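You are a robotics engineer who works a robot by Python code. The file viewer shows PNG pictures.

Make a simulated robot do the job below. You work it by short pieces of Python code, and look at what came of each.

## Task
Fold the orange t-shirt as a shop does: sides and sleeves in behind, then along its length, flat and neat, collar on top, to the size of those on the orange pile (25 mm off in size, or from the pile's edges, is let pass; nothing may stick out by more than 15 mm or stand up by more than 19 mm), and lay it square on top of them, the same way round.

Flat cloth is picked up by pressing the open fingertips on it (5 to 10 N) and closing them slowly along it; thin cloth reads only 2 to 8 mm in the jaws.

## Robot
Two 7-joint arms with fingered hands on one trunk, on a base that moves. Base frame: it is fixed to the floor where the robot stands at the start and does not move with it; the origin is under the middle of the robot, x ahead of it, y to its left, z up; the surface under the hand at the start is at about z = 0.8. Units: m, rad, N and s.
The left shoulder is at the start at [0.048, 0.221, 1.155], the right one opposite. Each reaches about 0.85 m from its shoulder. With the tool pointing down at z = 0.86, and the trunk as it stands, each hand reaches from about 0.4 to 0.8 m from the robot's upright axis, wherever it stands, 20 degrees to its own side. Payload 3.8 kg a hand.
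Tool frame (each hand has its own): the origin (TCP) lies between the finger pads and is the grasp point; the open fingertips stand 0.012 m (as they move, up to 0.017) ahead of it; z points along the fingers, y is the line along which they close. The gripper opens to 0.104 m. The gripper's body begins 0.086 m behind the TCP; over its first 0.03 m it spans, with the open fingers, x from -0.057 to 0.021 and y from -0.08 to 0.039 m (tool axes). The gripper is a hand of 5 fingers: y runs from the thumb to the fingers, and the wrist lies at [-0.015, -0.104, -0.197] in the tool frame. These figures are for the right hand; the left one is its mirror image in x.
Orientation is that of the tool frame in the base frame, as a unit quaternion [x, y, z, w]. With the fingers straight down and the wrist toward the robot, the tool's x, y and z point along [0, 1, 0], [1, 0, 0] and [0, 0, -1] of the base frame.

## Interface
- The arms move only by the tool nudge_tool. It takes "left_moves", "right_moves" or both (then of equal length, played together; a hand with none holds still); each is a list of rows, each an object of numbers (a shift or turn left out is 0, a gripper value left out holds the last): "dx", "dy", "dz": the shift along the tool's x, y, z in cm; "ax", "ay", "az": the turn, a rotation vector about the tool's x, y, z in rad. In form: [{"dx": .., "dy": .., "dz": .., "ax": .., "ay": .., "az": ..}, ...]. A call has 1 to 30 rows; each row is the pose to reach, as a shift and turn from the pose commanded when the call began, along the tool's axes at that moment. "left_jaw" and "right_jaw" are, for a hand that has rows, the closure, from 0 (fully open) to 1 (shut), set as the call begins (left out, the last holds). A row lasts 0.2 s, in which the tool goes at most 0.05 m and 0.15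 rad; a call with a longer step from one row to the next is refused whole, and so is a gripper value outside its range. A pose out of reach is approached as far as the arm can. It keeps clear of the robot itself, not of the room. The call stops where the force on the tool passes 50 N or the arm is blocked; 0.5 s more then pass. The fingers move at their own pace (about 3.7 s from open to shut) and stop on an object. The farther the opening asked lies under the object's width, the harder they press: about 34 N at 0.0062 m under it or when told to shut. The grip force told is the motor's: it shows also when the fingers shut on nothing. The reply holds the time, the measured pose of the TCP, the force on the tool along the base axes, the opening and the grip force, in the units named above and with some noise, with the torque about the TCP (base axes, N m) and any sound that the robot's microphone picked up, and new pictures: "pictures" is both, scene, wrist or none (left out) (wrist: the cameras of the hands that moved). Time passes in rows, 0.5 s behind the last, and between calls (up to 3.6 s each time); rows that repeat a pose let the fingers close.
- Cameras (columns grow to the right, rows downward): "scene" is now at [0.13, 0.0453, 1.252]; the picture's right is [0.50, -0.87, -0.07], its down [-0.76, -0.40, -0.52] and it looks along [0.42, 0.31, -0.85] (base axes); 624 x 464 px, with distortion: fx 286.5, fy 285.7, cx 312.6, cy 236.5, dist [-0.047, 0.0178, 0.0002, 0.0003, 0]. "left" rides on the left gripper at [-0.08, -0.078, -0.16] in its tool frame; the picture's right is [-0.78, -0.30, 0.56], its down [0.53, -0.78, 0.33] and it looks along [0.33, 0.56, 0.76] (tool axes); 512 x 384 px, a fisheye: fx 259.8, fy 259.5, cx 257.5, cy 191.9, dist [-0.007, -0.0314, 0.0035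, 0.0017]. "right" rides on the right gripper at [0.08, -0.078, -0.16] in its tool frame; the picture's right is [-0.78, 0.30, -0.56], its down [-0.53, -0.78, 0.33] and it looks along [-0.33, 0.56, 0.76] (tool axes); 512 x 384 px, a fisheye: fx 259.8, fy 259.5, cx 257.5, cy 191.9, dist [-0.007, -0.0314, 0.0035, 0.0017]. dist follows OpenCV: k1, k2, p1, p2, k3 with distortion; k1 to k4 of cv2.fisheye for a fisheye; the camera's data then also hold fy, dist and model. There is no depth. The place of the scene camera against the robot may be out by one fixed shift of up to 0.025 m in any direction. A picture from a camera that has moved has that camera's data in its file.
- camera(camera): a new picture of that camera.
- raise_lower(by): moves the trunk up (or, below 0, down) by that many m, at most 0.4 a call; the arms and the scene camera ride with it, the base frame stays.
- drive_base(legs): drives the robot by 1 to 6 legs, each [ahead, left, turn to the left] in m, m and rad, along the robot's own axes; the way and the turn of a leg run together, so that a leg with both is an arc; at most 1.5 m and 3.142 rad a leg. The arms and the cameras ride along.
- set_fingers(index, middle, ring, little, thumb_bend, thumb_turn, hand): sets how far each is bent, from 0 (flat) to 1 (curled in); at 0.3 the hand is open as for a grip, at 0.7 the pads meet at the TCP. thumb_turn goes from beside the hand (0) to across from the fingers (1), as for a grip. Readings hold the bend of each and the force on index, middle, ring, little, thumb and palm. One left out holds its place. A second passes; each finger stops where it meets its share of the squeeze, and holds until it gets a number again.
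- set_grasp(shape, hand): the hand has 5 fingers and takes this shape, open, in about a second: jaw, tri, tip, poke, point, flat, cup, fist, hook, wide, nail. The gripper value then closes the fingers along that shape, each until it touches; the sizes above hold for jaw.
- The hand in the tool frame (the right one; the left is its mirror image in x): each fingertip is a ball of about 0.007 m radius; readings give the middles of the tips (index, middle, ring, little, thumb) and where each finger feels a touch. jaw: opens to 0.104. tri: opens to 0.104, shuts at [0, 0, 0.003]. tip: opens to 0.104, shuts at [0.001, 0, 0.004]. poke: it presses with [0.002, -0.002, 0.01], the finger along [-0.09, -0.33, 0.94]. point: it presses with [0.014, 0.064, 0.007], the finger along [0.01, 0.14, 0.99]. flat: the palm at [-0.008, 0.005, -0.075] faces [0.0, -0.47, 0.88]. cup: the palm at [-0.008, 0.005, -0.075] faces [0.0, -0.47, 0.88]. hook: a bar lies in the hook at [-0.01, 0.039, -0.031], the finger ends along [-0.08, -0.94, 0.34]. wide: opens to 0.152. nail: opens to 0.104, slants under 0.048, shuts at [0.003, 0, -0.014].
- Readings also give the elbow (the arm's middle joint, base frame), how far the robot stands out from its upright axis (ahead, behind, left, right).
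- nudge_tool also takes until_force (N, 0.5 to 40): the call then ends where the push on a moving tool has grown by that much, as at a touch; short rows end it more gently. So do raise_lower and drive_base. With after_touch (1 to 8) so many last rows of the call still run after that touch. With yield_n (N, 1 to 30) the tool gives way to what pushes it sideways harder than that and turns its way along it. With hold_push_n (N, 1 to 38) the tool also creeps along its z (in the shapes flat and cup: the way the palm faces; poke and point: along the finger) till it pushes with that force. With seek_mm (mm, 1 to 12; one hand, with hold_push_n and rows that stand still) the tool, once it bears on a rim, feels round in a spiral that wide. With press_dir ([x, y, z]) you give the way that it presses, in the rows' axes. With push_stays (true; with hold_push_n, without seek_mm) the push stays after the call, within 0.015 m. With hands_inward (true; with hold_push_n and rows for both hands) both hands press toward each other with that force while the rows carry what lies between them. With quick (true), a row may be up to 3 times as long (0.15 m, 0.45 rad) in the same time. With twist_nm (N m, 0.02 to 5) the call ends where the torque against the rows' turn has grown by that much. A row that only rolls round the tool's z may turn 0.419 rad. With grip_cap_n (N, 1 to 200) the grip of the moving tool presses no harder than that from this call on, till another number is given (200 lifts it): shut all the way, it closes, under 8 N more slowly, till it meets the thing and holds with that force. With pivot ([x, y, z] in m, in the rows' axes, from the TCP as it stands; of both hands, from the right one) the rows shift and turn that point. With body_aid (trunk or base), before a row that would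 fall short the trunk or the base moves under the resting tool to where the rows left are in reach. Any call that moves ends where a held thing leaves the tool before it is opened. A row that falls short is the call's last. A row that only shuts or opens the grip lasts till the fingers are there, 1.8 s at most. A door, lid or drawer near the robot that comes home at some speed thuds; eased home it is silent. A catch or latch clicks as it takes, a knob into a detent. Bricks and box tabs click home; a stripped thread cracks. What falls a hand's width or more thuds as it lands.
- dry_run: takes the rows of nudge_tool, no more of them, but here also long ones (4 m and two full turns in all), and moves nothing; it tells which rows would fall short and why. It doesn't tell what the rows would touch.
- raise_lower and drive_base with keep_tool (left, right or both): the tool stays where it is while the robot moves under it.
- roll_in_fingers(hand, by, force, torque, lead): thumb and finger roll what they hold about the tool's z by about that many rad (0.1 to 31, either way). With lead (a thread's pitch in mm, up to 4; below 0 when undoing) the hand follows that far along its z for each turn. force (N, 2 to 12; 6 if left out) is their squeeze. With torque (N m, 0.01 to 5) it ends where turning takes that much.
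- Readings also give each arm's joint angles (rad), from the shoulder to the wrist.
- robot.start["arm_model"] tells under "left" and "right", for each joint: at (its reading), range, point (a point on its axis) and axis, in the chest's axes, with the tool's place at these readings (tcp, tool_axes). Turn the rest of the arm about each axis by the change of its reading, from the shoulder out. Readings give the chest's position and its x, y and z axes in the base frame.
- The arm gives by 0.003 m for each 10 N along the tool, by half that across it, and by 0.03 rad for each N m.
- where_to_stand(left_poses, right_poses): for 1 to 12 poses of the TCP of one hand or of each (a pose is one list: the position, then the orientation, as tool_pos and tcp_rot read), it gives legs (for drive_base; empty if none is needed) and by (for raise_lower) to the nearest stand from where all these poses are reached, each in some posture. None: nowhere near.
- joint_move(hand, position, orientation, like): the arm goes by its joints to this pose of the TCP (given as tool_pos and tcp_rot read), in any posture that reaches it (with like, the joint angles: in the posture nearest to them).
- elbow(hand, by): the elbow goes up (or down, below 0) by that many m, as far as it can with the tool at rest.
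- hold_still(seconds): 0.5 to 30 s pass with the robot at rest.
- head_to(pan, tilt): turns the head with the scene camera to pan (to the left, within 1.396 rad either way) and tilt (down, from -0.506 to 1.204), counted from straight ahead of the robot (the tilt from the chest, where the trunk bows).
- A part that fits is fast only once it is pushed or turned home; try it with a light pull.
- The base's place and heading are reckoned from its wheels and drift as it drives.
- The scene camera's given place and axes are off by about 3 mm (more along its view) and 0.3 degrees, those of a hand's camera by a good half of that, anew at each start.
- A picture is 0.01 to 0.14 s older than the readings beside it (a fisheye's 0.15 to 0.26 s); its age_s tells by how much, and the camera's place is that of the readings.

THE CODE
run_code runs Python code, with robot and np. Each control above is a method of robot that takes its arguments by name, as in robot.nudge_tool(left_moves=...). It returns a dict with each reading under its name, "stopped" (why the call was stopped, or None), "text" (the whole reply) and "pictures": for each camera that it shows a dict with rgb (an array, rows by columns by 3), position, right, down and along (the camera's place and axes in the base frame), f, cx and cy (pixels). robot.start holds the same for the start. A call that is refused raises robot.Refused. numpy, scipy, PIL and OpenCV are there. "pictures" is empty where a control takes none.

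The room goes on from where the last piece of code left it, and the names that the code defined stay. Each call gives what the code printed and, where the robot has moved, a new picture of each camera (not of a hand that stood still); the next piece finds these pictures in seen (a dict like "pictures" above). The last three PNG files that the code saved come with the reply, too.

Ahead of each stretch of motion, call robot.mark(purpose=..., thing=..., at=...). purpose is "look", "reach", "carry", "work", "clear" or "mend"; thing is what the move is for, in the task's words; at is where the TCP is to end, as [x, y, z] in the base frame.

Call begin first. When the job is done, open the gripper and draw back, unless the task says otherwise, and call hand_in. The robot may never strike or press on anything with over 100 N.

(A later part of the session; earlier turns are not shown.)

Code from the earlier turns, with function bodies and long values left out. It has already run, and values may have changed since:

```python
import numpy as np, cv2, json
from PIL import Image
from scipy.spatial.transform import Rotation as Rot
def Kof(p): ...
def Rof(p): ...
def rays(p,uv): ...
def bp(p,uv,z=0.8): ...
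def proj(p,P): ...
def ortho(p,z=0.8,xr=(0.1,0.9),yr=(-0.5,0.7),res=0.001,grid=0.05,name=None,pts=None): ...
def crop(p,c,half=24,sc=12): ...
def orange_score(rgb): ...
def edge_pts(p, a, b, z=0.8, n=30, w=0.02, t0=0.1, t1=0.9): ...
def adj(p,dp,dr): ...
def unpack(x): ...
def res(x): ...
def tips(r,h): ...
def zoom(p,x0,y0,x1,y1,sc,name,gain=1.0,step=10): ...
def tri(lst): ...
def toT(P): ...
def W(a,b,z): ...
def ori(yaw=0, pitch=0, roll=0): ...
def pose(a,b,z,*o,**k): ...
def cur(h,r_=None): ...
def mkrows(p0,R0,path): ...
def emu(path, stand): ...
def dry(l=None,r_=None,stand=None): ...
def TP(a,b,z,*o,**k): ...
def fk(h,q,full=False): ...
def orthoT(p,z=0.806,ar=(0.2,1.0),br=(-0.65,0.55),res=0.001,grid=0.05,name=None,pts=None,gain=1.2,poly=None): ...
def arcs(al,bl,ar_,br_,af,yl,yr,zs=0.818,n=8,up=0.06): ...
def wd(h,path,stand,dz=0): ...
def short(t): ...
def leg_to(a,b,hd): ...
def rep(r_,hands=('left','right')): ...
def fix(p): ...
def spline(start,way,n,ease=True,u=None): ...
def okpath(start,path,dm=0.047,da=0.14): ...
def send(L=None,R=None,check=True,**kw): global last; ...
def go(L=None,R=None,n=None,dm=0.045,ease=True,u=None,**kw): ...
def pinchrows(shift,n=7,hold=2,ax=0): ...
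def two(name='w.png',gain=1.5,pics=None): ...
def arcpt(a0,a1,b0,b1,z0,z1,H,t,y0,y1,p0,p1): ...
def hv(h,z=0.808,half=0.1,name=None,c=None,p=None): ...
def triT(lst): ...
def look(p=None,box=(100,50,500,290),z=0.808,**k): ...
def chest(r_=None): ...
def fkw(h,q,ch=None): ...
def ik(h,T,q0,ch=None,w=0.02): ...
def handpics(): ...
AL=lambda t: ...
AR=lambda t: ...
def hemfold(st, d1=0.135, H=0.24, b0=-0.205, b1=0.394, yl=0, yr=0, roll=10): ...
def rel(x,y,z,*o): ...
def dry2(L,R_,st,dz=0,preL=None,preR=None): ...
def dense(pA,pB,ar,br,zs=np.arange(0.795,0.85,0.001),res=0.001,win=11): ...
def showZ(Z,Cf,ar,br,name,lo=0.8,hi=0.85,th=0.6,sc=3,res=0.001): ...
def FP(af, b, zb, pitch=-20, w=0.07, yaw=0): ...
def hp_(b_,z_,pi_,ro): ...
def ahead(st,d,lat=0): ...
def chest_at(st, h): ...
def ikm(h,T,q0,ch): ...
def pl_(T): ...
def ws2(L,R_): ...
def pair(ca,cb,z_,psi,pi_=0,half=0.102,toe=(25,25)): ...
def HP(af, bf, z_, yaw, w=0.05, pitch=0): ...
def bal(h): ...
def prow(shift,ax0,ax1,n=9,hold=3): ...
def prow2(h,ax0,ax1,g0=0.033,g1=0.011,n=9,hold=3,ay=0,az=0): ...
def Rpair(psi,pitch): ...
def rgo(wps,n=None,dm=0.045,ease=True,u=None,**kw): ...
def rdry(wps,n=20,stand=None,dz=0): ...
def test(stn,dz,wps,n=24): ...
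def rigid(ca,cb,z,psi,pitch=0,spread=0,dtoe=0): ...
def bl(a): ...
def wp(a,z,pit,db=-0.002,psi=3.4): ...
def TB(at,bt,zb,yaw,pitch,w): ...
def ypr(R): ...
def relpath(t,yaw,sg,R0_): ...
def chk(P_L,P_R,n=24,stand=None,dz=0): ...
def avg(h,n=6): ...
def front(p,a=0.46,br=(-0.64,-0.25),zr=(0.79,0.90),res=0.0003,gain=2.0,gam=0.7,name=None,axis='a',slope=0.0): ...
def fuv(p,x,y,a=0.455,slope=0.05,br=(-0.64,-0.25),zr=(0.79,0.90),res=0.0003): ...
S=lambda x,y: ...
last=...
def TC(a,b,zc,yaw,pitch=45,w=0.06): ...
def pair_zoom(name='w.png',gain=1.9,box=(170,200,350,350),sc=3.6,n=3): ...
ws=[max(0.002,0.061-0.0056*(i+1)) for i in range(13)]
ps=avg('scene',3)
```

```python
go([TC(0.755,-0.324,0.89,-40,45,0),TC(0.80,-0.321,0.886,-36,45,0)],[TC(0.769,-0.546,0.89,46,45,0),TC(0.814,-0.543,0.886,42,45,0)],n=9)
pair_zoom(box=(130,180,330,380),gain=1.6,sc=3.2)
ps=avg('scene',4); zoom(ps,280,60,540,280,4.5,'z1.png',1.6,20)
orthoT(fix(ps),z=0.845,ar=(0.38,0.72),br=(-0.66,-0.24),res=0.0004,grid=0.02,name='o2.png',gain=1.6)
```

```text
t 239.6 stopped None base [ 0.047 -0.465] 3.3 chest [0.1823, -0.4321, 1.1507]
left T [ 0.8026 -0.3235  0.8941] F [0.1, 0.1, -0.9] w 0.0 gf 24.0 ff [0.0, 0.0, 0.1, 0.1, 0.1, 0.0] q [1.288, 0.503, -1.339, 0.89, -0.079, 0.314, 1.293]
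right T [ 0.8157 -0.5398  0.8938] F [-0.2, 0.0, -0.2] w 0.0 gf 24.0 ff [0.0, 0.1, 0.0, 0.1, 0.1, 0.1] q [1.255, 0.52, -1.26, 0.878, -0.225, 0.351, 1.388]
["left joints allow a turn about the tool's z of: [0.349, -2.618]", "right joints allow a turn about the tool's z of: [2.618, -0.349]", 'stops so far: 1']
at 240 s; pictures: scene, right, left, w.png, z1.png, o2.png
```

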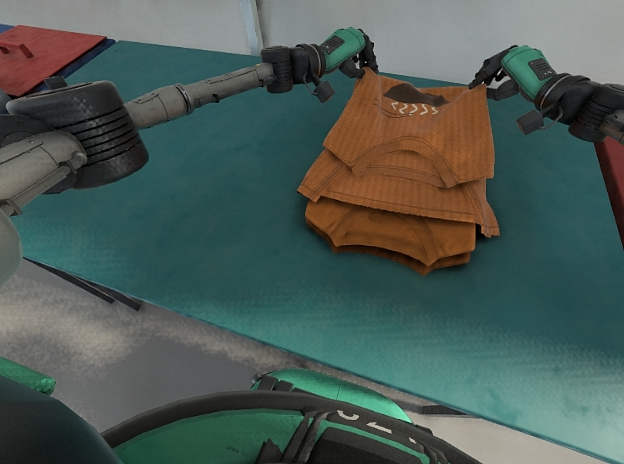

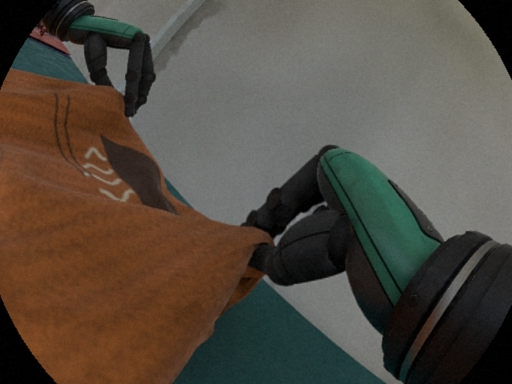

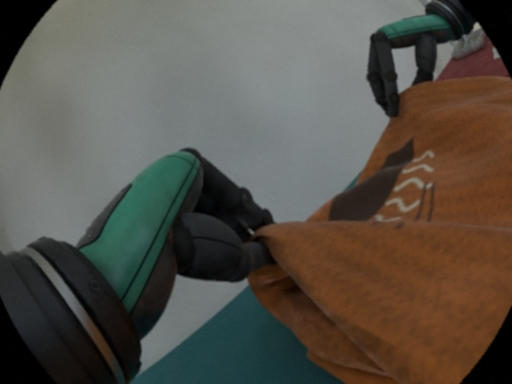

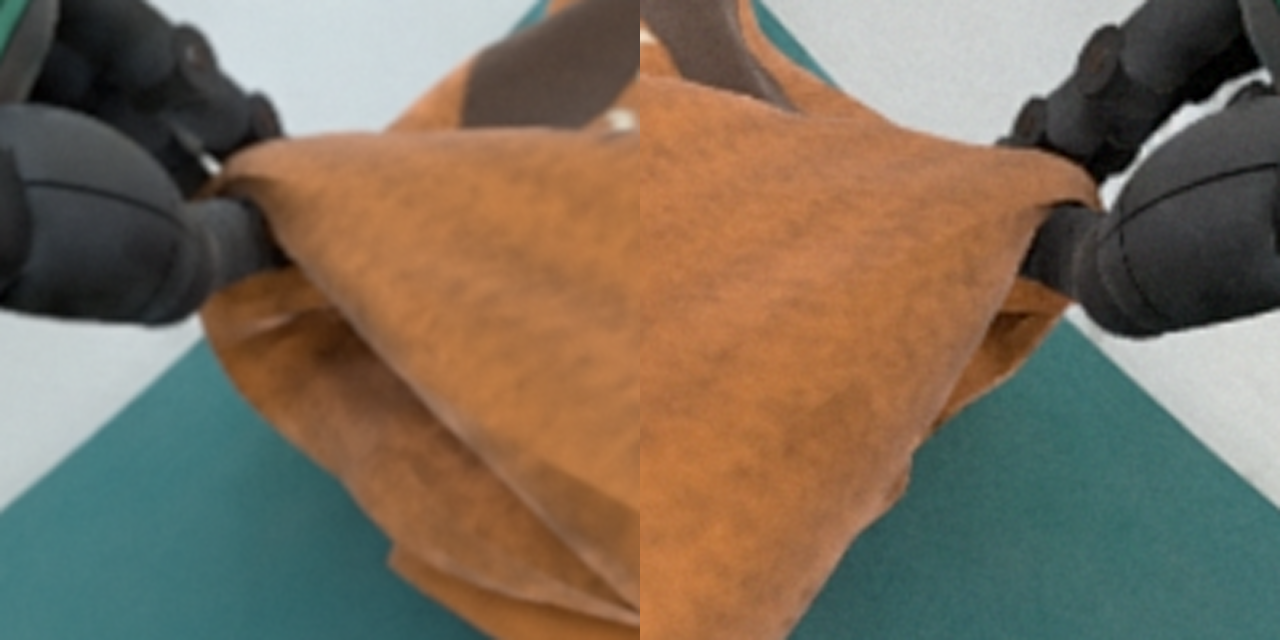

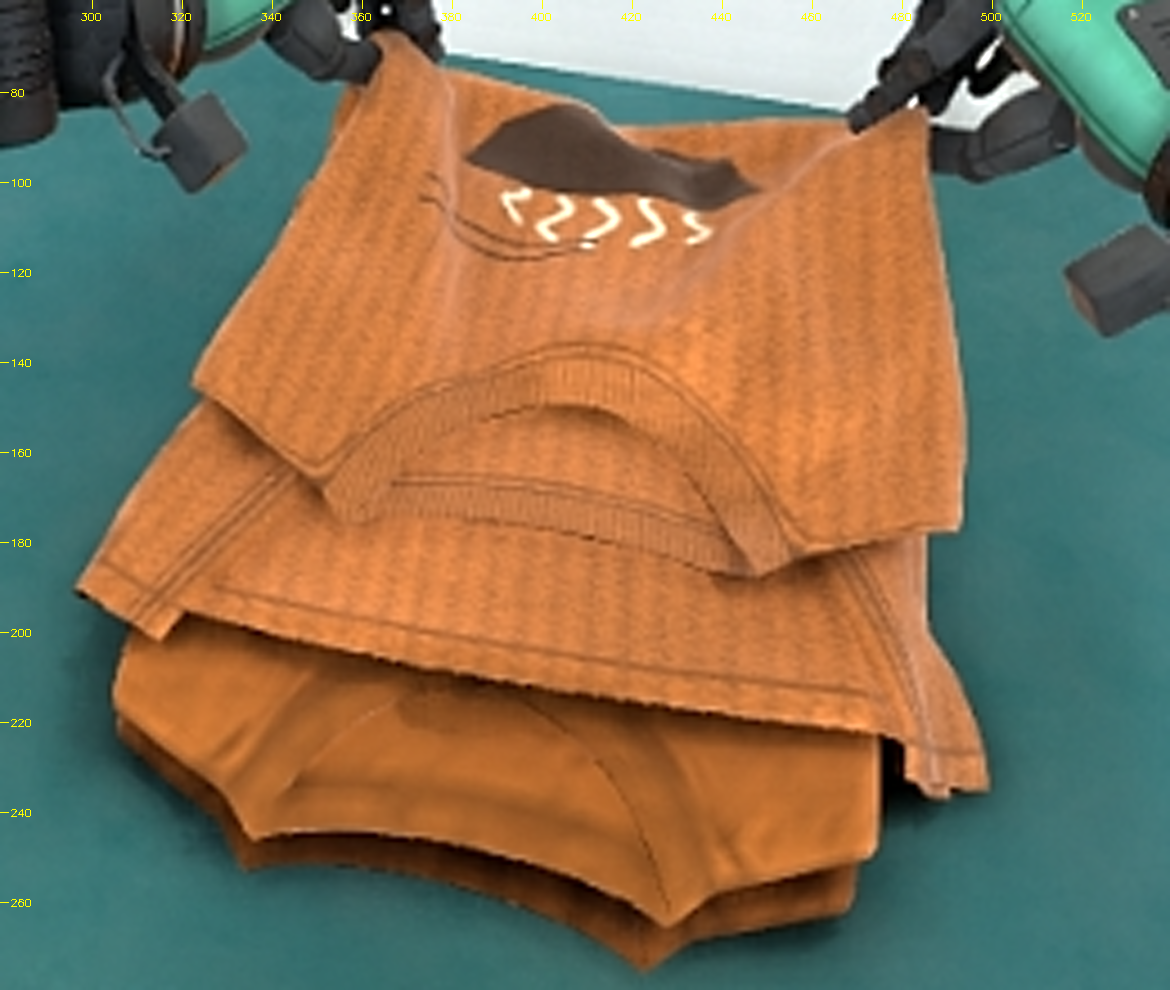

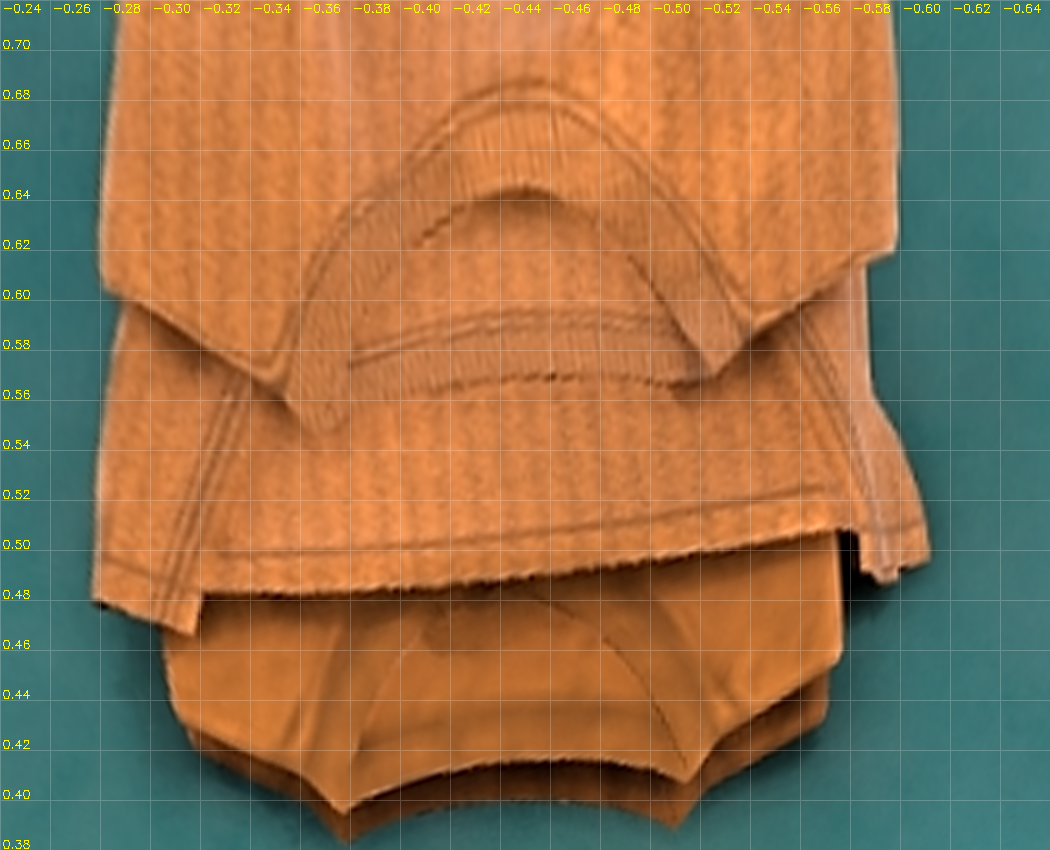

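```python
robot.mark(purpose='clear',thing='orange t-shirt: let go of the front half',at=list(map(float,TC(0.72,-0.26,0.92,-25,45,0.04)[0])))
def rel(a,b,yaw,sg):
    P=[]
    for i,(da,db,z) in enumerate([(0,0,0.882),(0,0,0.877),(0,0,0.872),(0,0.002,0.868),(-0.002,0.008,0.866),(-0.005,0.02,0.865),(-0.010,0.035,0.866),(-0.018,0.05,0.872),(-0.035,0.062,0.885),(-0.06,0.068,0.90),(-0.09,0.068,0.91),(-0.12,0.064,0.913),(-0.15,0.06,0.913),(-0.17,0.058,0.91)]):
        P.append(TC(a+da,b+sg*db,z,yaw+sg*max(0,i-6)*2.2,45,min(0.042,0.0056*(i+0.5))))
    return P
send(rel(0.80,-0.321,-36,1),rel(0.814,-0.543,42,-1),left_jaw=0.6,right_jaw=0.6)
print(toT(np.array(last['left_elbow'])),last['left_elbow'][2],toT(np.array(last['right_elbow'])),last['right_elbow'][2])
ps=avg('scene',3); zoom(ps,280,60,540,280,4.5,'z1.png',1.6,20)
```

```text
t 243.0 stopped None base [ 0.047 -0.465] 3.3 chest [0.1823, -0.4321, 1.1505]
left T [ 0.647  -0.2692  0.9312] F [0.9, -0.1, -1.1] w 0.0419 gf 0.0 ff [0.0, 0.0, 0.0, 0.0, 0.1, 0.1] q [0.813, 1.075, -0.965, 1.944, -0.222, -0.346, 1.381]
right T [ 0.6599 -0.5935  0.9321] F [0.9, -0.2, 0.0] w 0.0428 gf 0.1 ff [0.1, 0.0, 0.1, 0.0, 0.0, 0.0] q [0.888, 1.114, -1.066, 1.972, -0.307, -0.389, 1.515]
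["left joints allow a turn about the tool's z of: [5.236, -2.793]", "right joints allow a turn about the tool's z of: [2.443, -5.236]", 'stops so far: 1']
[0.1839 0.0088] 1.0299 [ 0.2396 -0.9277] 1.043
at 243 s; pictures: scene, right, left, z1.png
```

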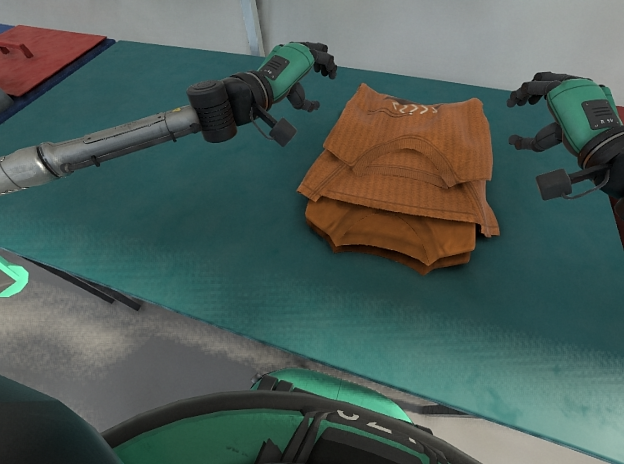

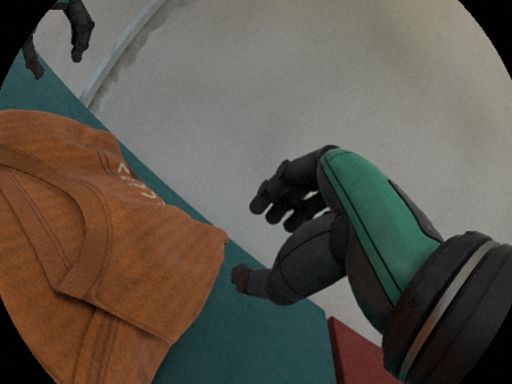

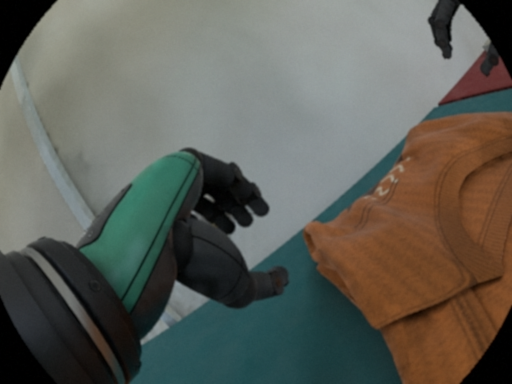

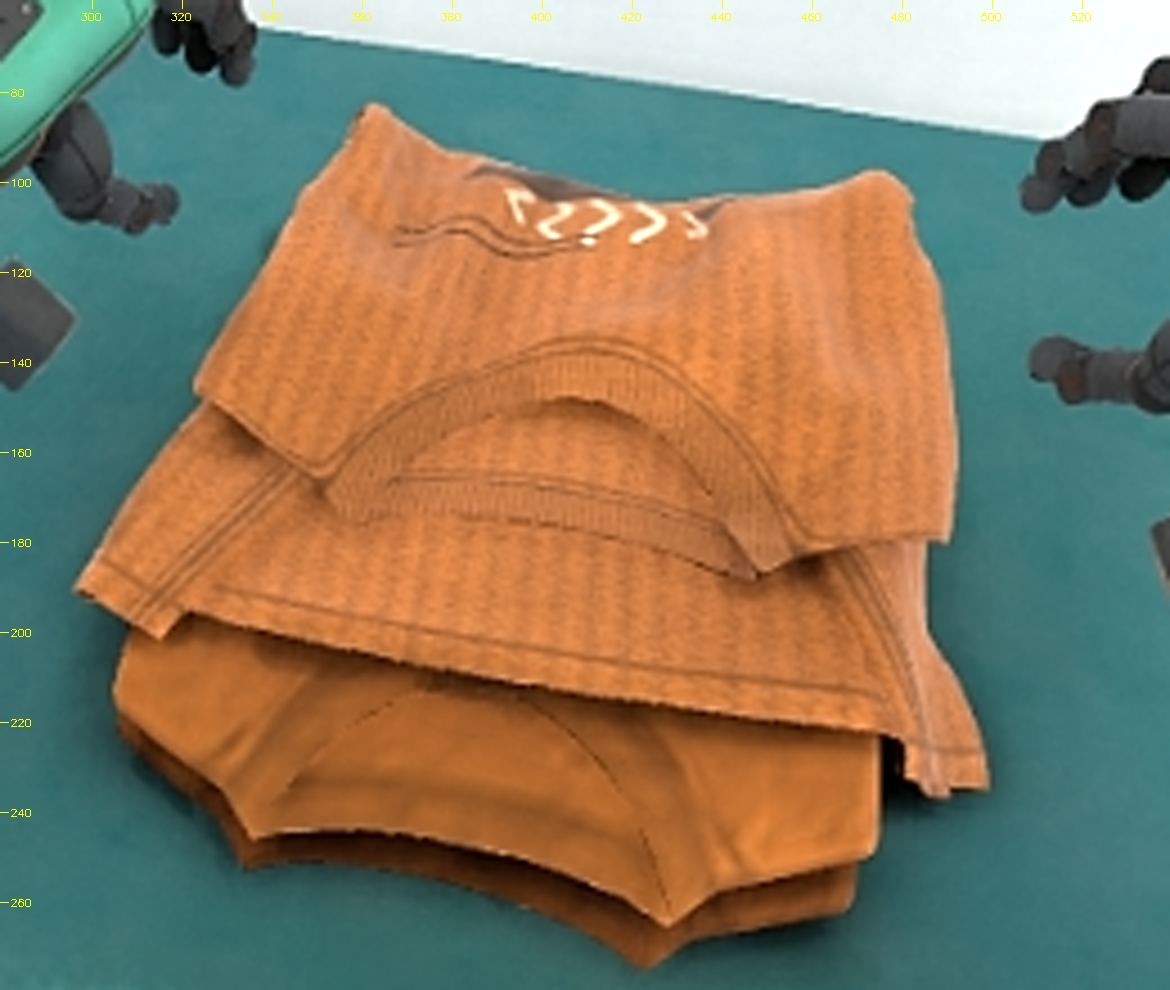

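```python
robot.mark(purpose='reach',thing='orange t-shirt: side flaps at the hem',at=list(map(float,TC(0.47,-0.295,0.835,-10,50,0.042)[0])))
last=robot.drive_base(legs=[leg_to(-0.08,-0.472,3.3)]); rep(last,())
go([TC(0.44,-0.27,0.875,-14,48,0.042),TC(0.425,-0.28,0.822,-10,50,0.042)],[TC(0.455,-0.62,0.875,20,48,0.042),TC(0.44,-0.612,0.82,16,50,0.042)],n=9)
pl=avg('left'); pr=avg('right'); ps=avg('scene',4); fs=fix(ps)
for p in (pl,pr): print(toT(p['position']),p['position'][2])
Image.fromarray(np.hstack([front(pl,0.475,br=(-0.38,-0.25),zr=(0.79,0.89),res=0.0002,gain=1.8),front(pr,0.49,br=(-0.65,-0.52),zr=(0.79,0.89),res=0.0002,gain=1.8)])).save('f1.png')
zoom(ps,300,60,520,220,5.5,'z1.png',1.6,20)
```

```text
t 244.8 stopped None base [-0.078 -0.471] 3.5 chest [0.0659, -0.4723, 1.1501]
['stops so far: 1']
t 247.2 stopped None base [-0.078 -0.471] 3.5 chest [0.0655, -0.4724, 1.1496]
left T [ 0.4399 -0.2835  0.8455] F [0.5, 0.3, -0.9] w 0.0419 gf 0.1 ff [0.0, 0.0, 0.0, 0.0, 0.0, 0.1] q [0.241, 0.97, -0.756, 2.082, -0.962, -0.621, 1.761]
right T [ 0.4548 -0.6072  0.8442] F [0.2, -0.2, 0.0] w 0.0428 gf 0.1 ff [0.0, 0.0, 0.0, 0.0, 0.0, 0.1] q [0.421, 1.082, -0.984, 2.094, -0.976, -0.735, 1.901]
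["left joints allow a turn about the tool's z of: [5.061, -2.443]", "right joints allow a turn about the tool's z of: [3.142, -0.873]", 'stops so far: 1']
[ 0.2556 -0.3321] 0.8895
[ 0.2658 -0.5767] 0.8885
at 247 s; pictures: scene, right, left, f1.png, z1.png
```

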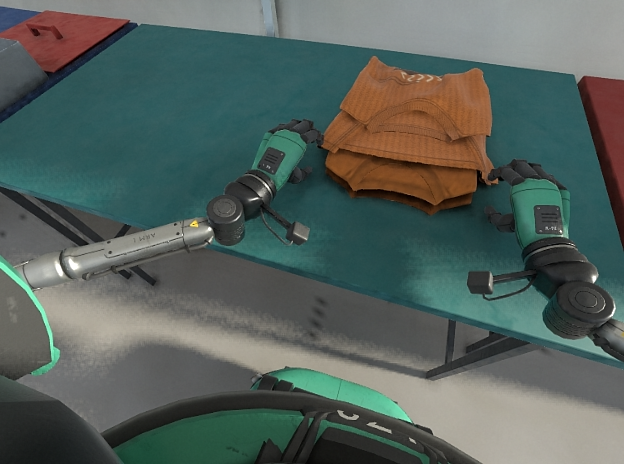

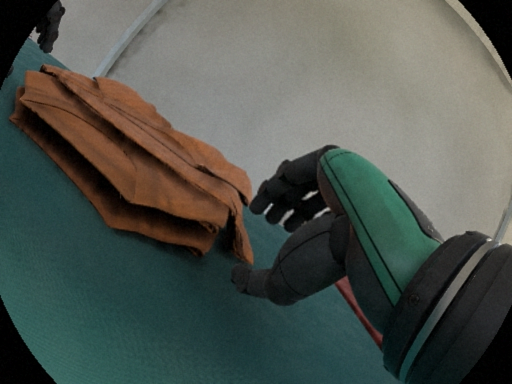

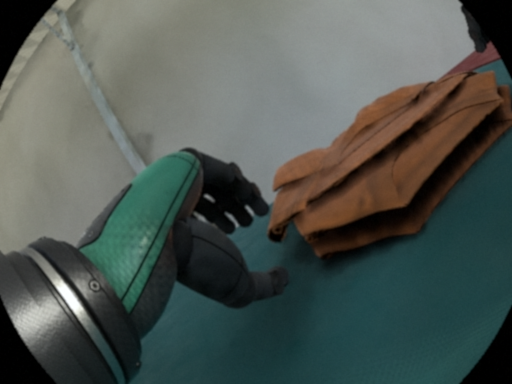

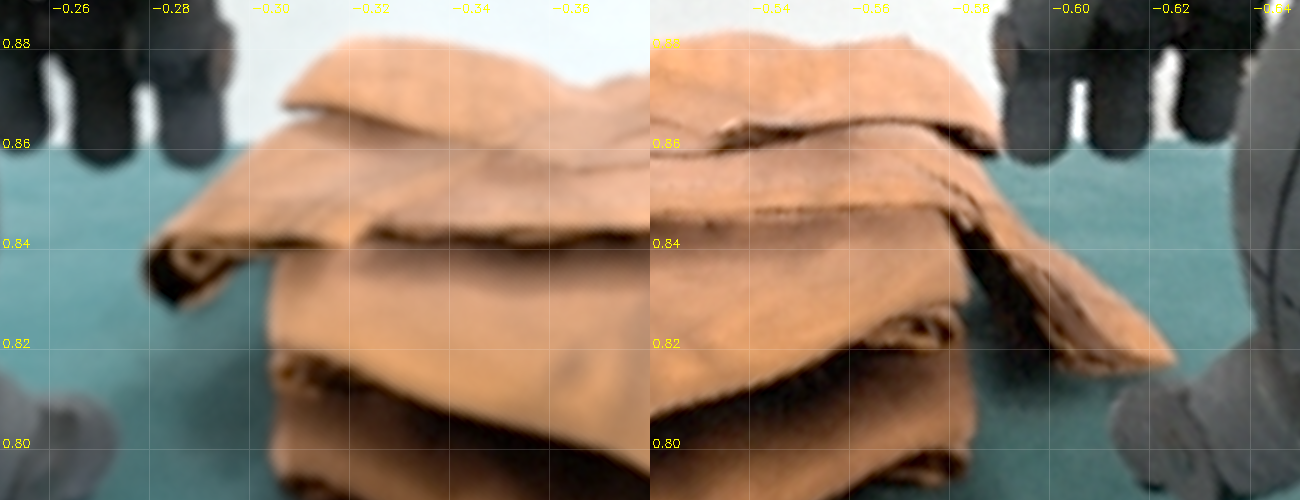

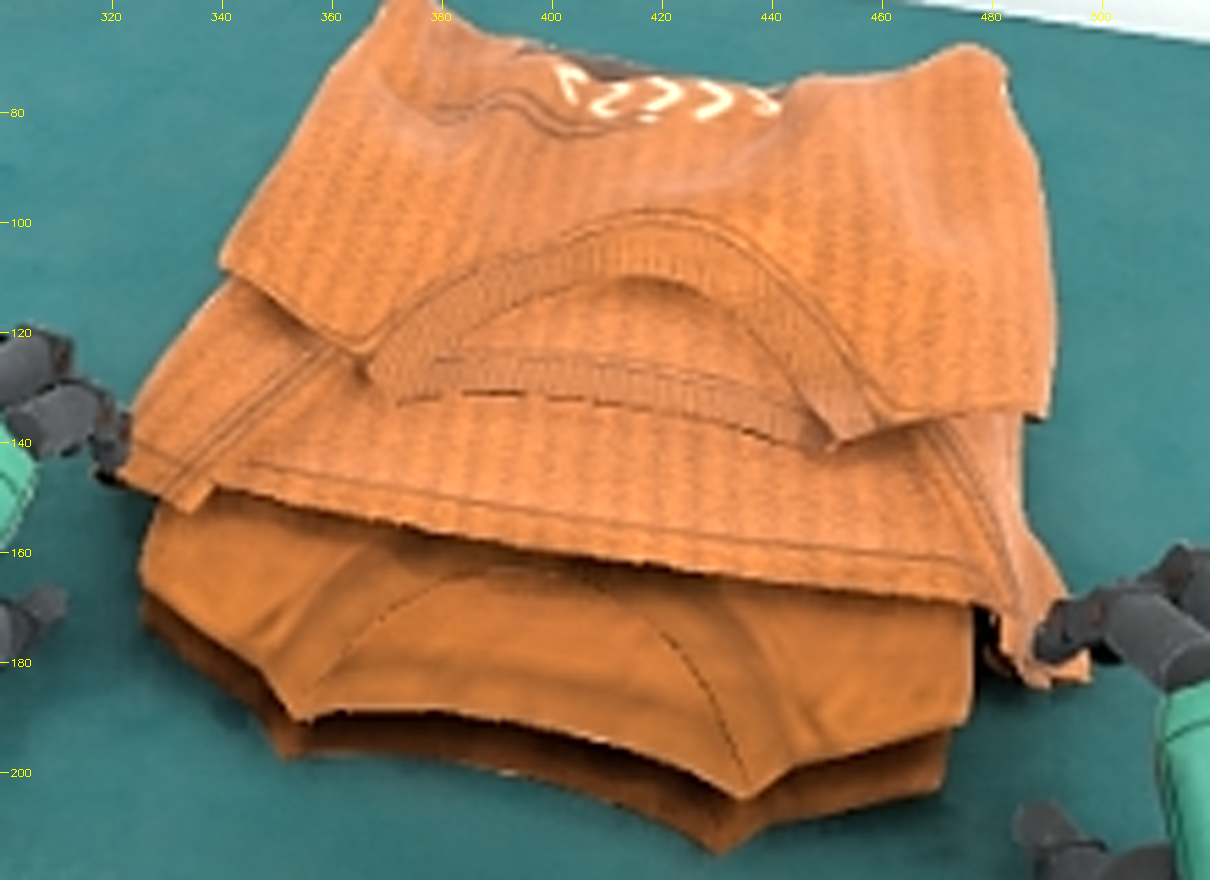

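```python
pl=avg('left',12); pr=avg('right',12); ps=avg('scene',10); fs=fix(ps)
def sharp(p,k=1.0,s=1.3):
    q=dict(p); im=np.asarray(p['rgb'],np.float32); q['rgb']=im+k*(im-cv2.GaussianBlur(im,(0,0),s)); return q
Image.fromarray(np.hstack([front(sharp(pl),0.475,br=(-0.34,-0.27),zr=(0.80,0.87),res=0.00011,gain=1.7,gam=0.6),front(sharp(pr),0.495,br=(-0.635,-0.565),zr=(0.80,0.87),res=0.00011,gain=1.7,gam=0.6)])).save('f1.png')
o=[orthoT(sharp(fs,0.8),z=z_,ar=(0.44,0.60),br=br_,res=0.0002,grid=0.02,gain=1.6) for z_,br_ in ((0.842,(-0.38,-0.26)),(0.83,(-0.65,-0.53)))]
Image.fromarray(np.hstack(o)).save('o2.png')
```

```text
at 247 s; pictures: f1.png, o2.png
```

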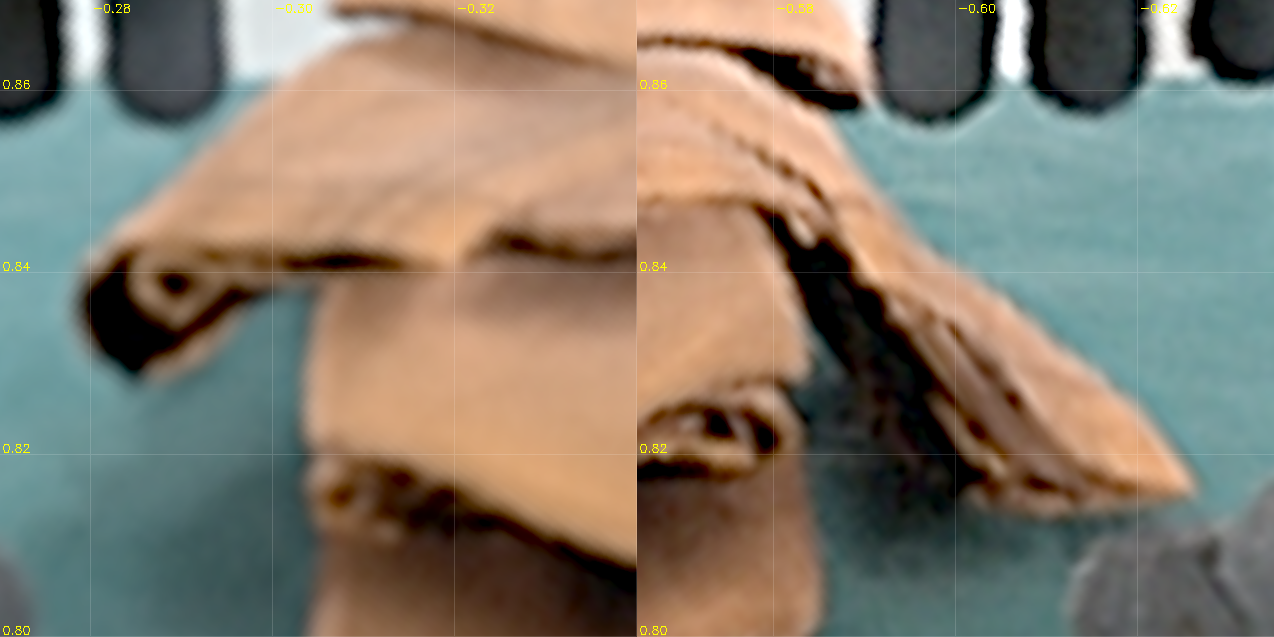

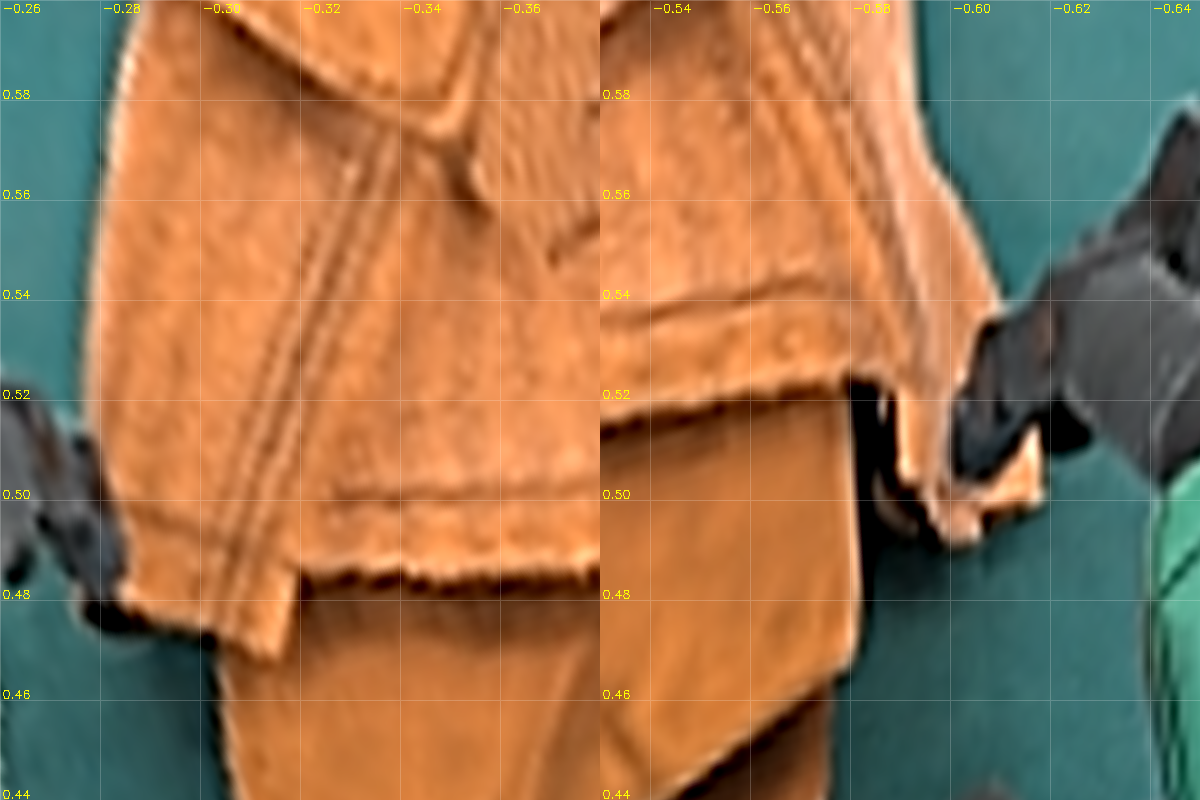

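```python
def OR(h,yaw,pitch,lean=0):
    return ori(yaw,pitch)@Rot.from_euler('y',(lean if h=='left' else -lean),degrees=True).as_matrix()
def DG(h,dig,a,b,zc,yaw,pitch,w,lean=0):
    R=OR(h,yaw,pitch,lean); sx=-1 if h=='left' else 1
    v={'t':np.array([0,-(w/2+0.0075),0.003]),'i':np.array([0.006*sx,w/2+0.0075,0.004]),'m':np.array([-0.011*sx,w/2+0.0075,0.004])}[dig]
    return (W(a,b,zc)-R@v,R)
def showtips(h,P,w):
    sx=-1 if h=='left' else 1; g=w/2+0.0075
    for nm,v in (('i',[0.006*sx,g,0.004]),('m',[-0.011*sx,g,0.004]),('r',[-0.028*sx,g,0]),('t',[0,-g,0.003]),('wrist',[-0.015*sx,-0.104,-0.197]),('cam',[0.08*sx,-0.078,-0.16])):
        X=P[0]+P[1]@np.array(v); print(' ',nm,np.r_[toT(X),X[2]].round(4),end='')
    print()
def tp(h):
    T=tips(last,h); print(h,'index',np.r_[toT(T[0]),T[0,2]].round(4),'mid',np.r_[toT(T[1]),T[1,2]].round(4),'thumb',np.r_[toT(T[4]),T[4,2]].round(4))
l=[DG('left','t',0.432,-0.292,0.85,-6,35,0.03),DG('left','t',0.452,-0.311,0.851,0,14,0.026)]
r=[DG('right','t',0.465,-0.64,0.838,45,45,0.036,10),DG('right','t',0.508,-0.622,0.836,75,38,0.034,22)]
showtips('left',l[-1],0.026); showtips('right',r[-1],0.034)
print(chk(l,r))
```

```text
i [ 0.492  -0.317   0.8599]  m [ 0.492  -0.3     0.8599]  r [ 0.4911 -0.283   0.8638]  t [ 0.452 -0.311  0.851]  wrist [ 0.3226 -0.296   1.0249]  cam [ 0.3568 -0.391   0.9952]
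  i [ 0.5135 -0.5815  0.8637]  m [ 0.5277 -0.5893  0.8687]  r [ 0.5399 -0.599   0.8766]  t [ 0.508 -0.622  0.836]  wrist [ 0.4024 -0.7803  0.9376]  cam [ 0.3472 -0.6998  0.8985]
every row is in reach
at 247 s; pictures: scene
```

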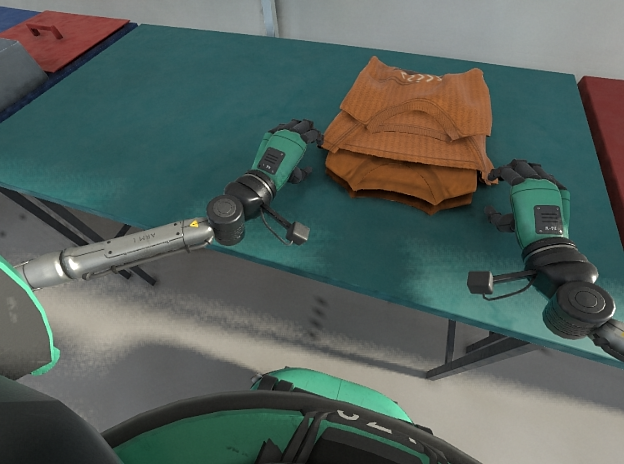

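```python
go(l,r,n=12,left_jaw=0.75,right_jaw=0.675)
tp('left'); tp('right')
pair_zoom(box=(170,170,330,330),gain=1.6,sc=4,n=5)
ps=avg('scene',4); zoom(ps,300,60,540,220,5,'z1.png',1.6,20)
```

```text
t 250.6 stopped None base [-0.078 -0.471] 3.5 chest [0.0655, -0.4725, 1.1502]
left T [ 0.4714 -0.311   0.8598] F [0.2, 0.4, -0.8] w 0.0266 gf 0.2 ff [0.1, 0.0, 0.0, 0.1, 0.1, 0.0] q [0.819, 0.777, -0.92, 2.014, 0.293, -1.213, 0.979]
right T [ 0.5121 -0.605   0.8531] F [0.4, -0.3, -0.2] w 0.0338 gf 0.1 ff [0.0, 0.1, 0.1, 0.0, 0.1, 0.0] q [0.412, 0.738, -0.347, 1.625, -1.222, 0.695, 1.644]
["left joints allow a turn about the tool's z of: [3.84, -1.222]", "right joints allow a turn about the tool's z of: [0.349, -4.189]", 'stops so far: 1']
left index [ 0.4919 -0.3177  0.8613] mid [ 0.4918 -0.3003  0.8609] thumb [ 0.452  -0.3106  0.8521]
right index [ 0.5145 -0.5828  0.8635] mid [ 0.5287 -0.591   0.8677] thumb [ 0.508  -0.6216  0.836 ]
at 251 s; pictures: scene, right, left, w.png, z1.png
```

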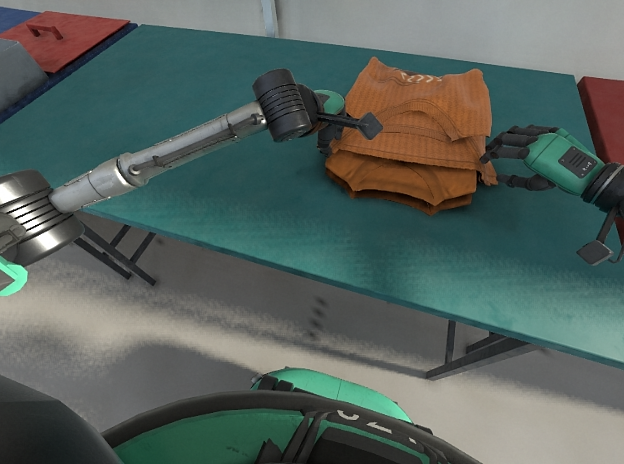

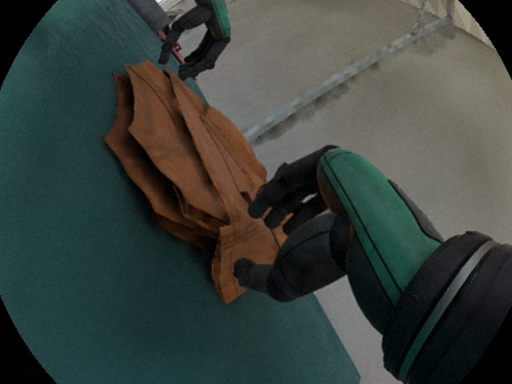

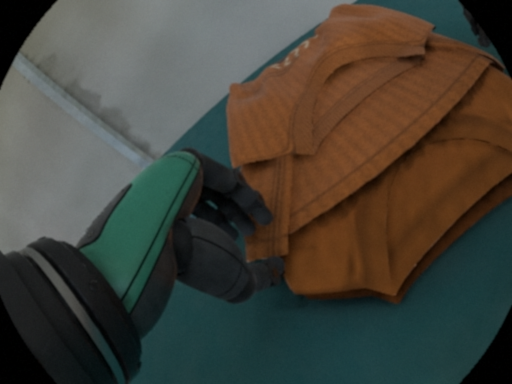

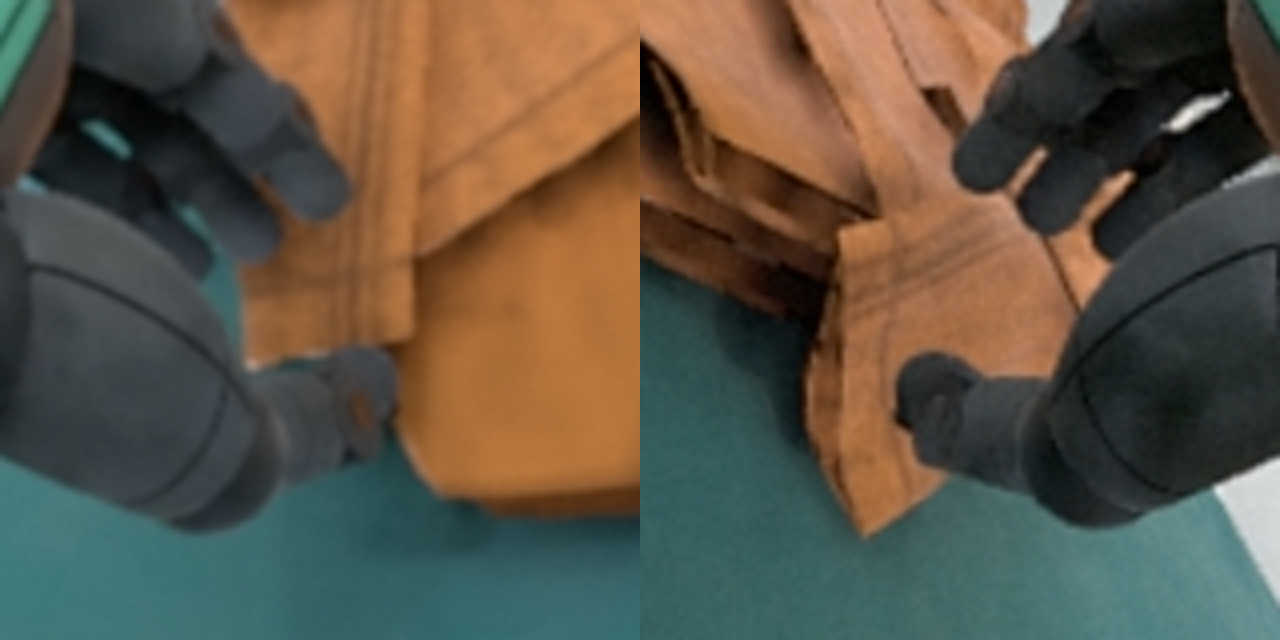

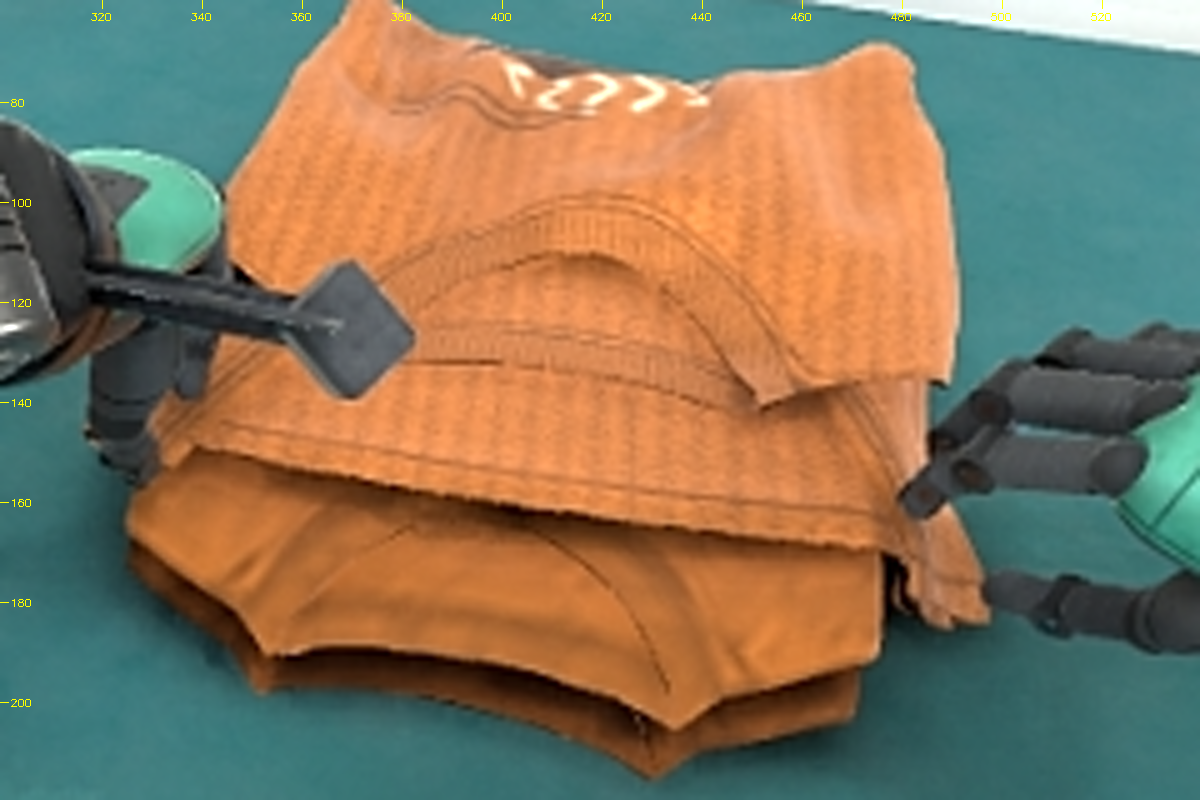

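```python
pl0,pr0,fs0=pl,pr,fs
pl=avg('left',6); pr=avg('right',6); fs=fix(ps)
Zr=lambda x,y:(170+(x-640+0.5)/4-0.5,170+(y+0.5)/4-0.5)
Zl=lambda x,y:(185+(x+0.5)/4-0.5,170+(y+0.5)/4-0.5)
def ouv(p,a,b,z): return tuple(proj(p,W(a,b,z)[None])[0])
print('R inner corner',triT([(pr,Zr(840,229)),(fs0,ouv(fs0,0.503,-0.590,0.83))]))
print('R hem/flap cross',triT([(pr,Zr(882,217)),(fs0,ouv(fs0,0.521,-0.589,0.83))]))
print('R apex',triT([(pr,Zr(868,533)),(fs0,ouv(fs0,0.50,-0.619,0.83)),(pr0,ouv(pr0,0.495,-0.626,0.816))]))
print('L tab corner',triT([(pl,Zl(414,337)),(fs0,ouv(fs0,0.468,-0.315,0.842)),(pl0,ouv(pl0,0.475,-0.3215,0.841))]))
print('L hem/flap cross',triT([(pl,Zl(414,258)),(fs0,ouv(fs0,0.485,-0.319,0.842))]))
print('L pile corner',toT(bp(pl,Zl(440,495),0.835)),toT(bp(pl,Zl(402,420),0.835)))
A=orthoT(pl,z=0.842,ar=(0.43,0.55),br=(-0.38,-0.26),res=0.0002,grid=0.01,gain=1.6,pts=toT(tips(last,'left')))
B=front(pr,-0.59,br=(0.46,0.58),zr=(0.79,0.91),res=0.0002,gain=1.6,axis='b')
Image.fromarray(np.hstack([A[:600,:600],B[:600,:600]])).save('o1.png')
```

```text
R inner corner (array([ 0.495 , -0.5875,  0.8387]), [0.0012, 0.0012])
R hem/flap cross (array([ 0.505 , -0.584 ,  0.8444]), [0.0006, 0.0006])
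R apex (array([ 0.5272, -0.6314,  0.8061]), [0.0009, 0.0015, 0.0015])
L tab corner (array([ 0.4611, -0.3196,  0.8454]), [0.0012, 0.0037, 0.0029])
L hem/flap cross (array([ 0.4748, -0.3238,  0.8492]), [0.0026, 0.0026])
L pile corner [[ 0.4324 -0.3123]] [[ 0.4507 -0.3085]]
at 251 s; pictures: o1.png
```

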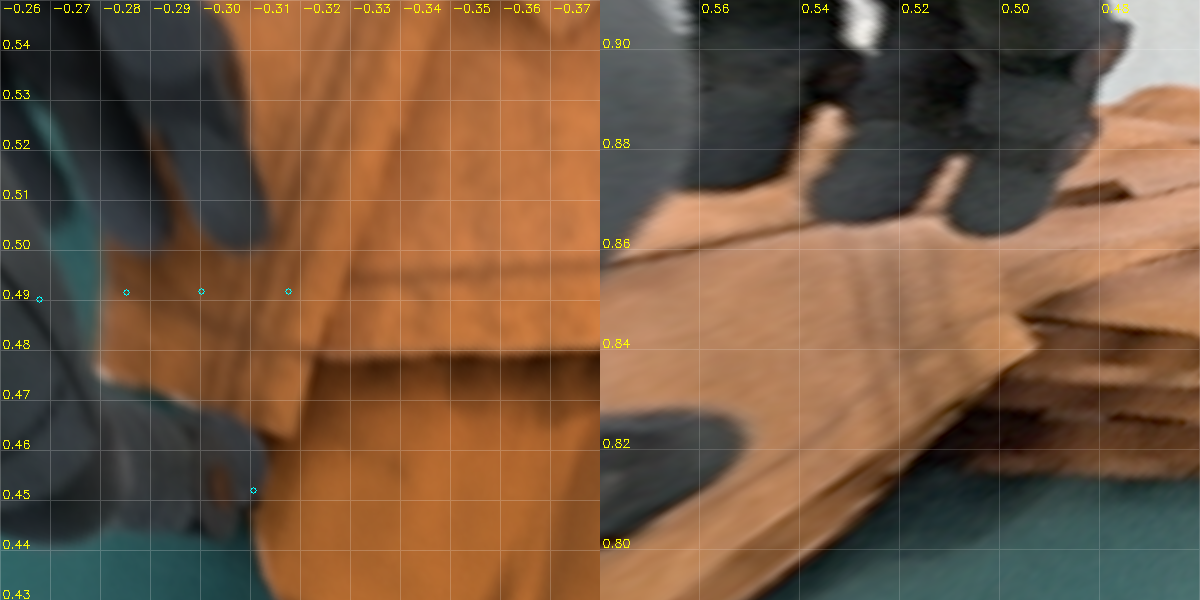

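```python
l=[DG('left','t',0.451,-0.309,0.849,0,35,0.0266)]
r=[DG('right','i',0.501,-0.571,0.856,92,26,0.0338,30)]
showtips('left',l[-1],0.0266); showtips('right',r[-1],0.0338)
if go(l,r,n=5):
    Lp=[DG('left','t',0.451,-0.309,0.849-0.002*(i+1),0,35,0.0266) for i in range(7)]
    Rp=[DG('right','i',0.501,-0.571,0.856-0.002*(i+1),92,26,0.0338,30) for i in range(7)]
    send(Lp,Rp,until_force=2.5)
    tp('left'); tp('right')
    pair_zoom(box=(170,170,330,330),gain=1.6,sc=4,n=5)
```

```text
i [ 0.4857 -0.315   0.872 ]  m [ 0.4857 -0.298   0.872 ]  r [ 0.4834 -0.281   0.8753]  t [ 0.451 -0.309  0.849]  wrist [ 0.2681 -0.294   0.9651]  cam [ 0.3107 -0.389   0.9497]
  i [ 0.501 -0.571  0.856]  m [ 0.5158 -0.5742  0.8636]  r [ 0.5287 -0.579   0.8744]  t [ 0.5073 -0.6164  0.8381]  wrist [ 0.4256 -0.7701  0.9656]  cam [ 0.3598 -0.7141  0.9055]
t 252.1 stopped None base [-0.078 -0.471] 3.5 chest [0.0654, -0.4724, 1.1503]
left T [ 0.4665 -0.3085  0.8629] F [0.1, 0.2, -0.4] w 0.0266 gf 0.1 ff [0.0, 0.0, 0.1, 0.0, 0.0, 0.0] q [0.585, 0.845, -0.925, 2.114, -0.304, -1.0, 1.276]
right T [ 0.5048 -0.596   0.8511] F [0.5, -0.5, 0.3] w 0.0338 gf 0.1 ff [0.0, 0.0, 0.0, 0.1, 0.0, 0.0] q [0.557, 0.761, -0.45, 1.581, -1.295, 0.888, 1.525]
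["left joints allow a turn about the tool's z of: [1.222, -2.094]", "right joints allow a turn about the tool's z of: [0.698, -4.014]", 'stops so far: 1']
t 253.3 stopped stopped in row 4 (left hand): the force on the tool changed by as much as was asked; the commanded pose now lies on the row's line, as far along as the tool got base [-0.078 -0.471] 3.5 chest [0.0653, -0.4726, 1.1503]
left T [ 0.4659 -0.3093  0.8614] F [0.4, 0.0, 0.1] w 0.0245 gf 0.1 ff [0.1, 0.0, 0.0, 0.0, 1.0, 0.1] q [0.597, 0.845, -0.946, 2.112, -0.316, -1.014, 1.292]
right T [ 0.5043 -0.5962  0.8469] F [0.2, 0.0, 0.1] w 0.0338 gf 0.0 ff [0.1, 0.0, 0.0, 0.1, 0.0, 0.1] q [0.552, 0.757, -0.45, 1.574, -1.292, 0.885, 1.513]
["left joints allow a turn about the tool's z of: [1.222, -2.094]", "right joints allow a turn about the tool's z of: [0.698, -4.014]", 'stops so far: 1', "stopped in row 4 (left hand): the force on the tool changed by as much as was asked; the commanded pose now lies on the row's line, as far along as the tool got"]
left index [ 0.4844 -0.3158  0.8702] mid [ 0.4843 -0.2984  0.87  ] thumb [ 0.4514 -0.3091  0.8474]
right index [ 0.5006 -0.5724  0.8522] mid [ 0.5157 -0.576   0.8591] thumb [ 0.5059 -0.6164  0.8337]
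at 253 s; pictures: scene, right, left, w.png
```

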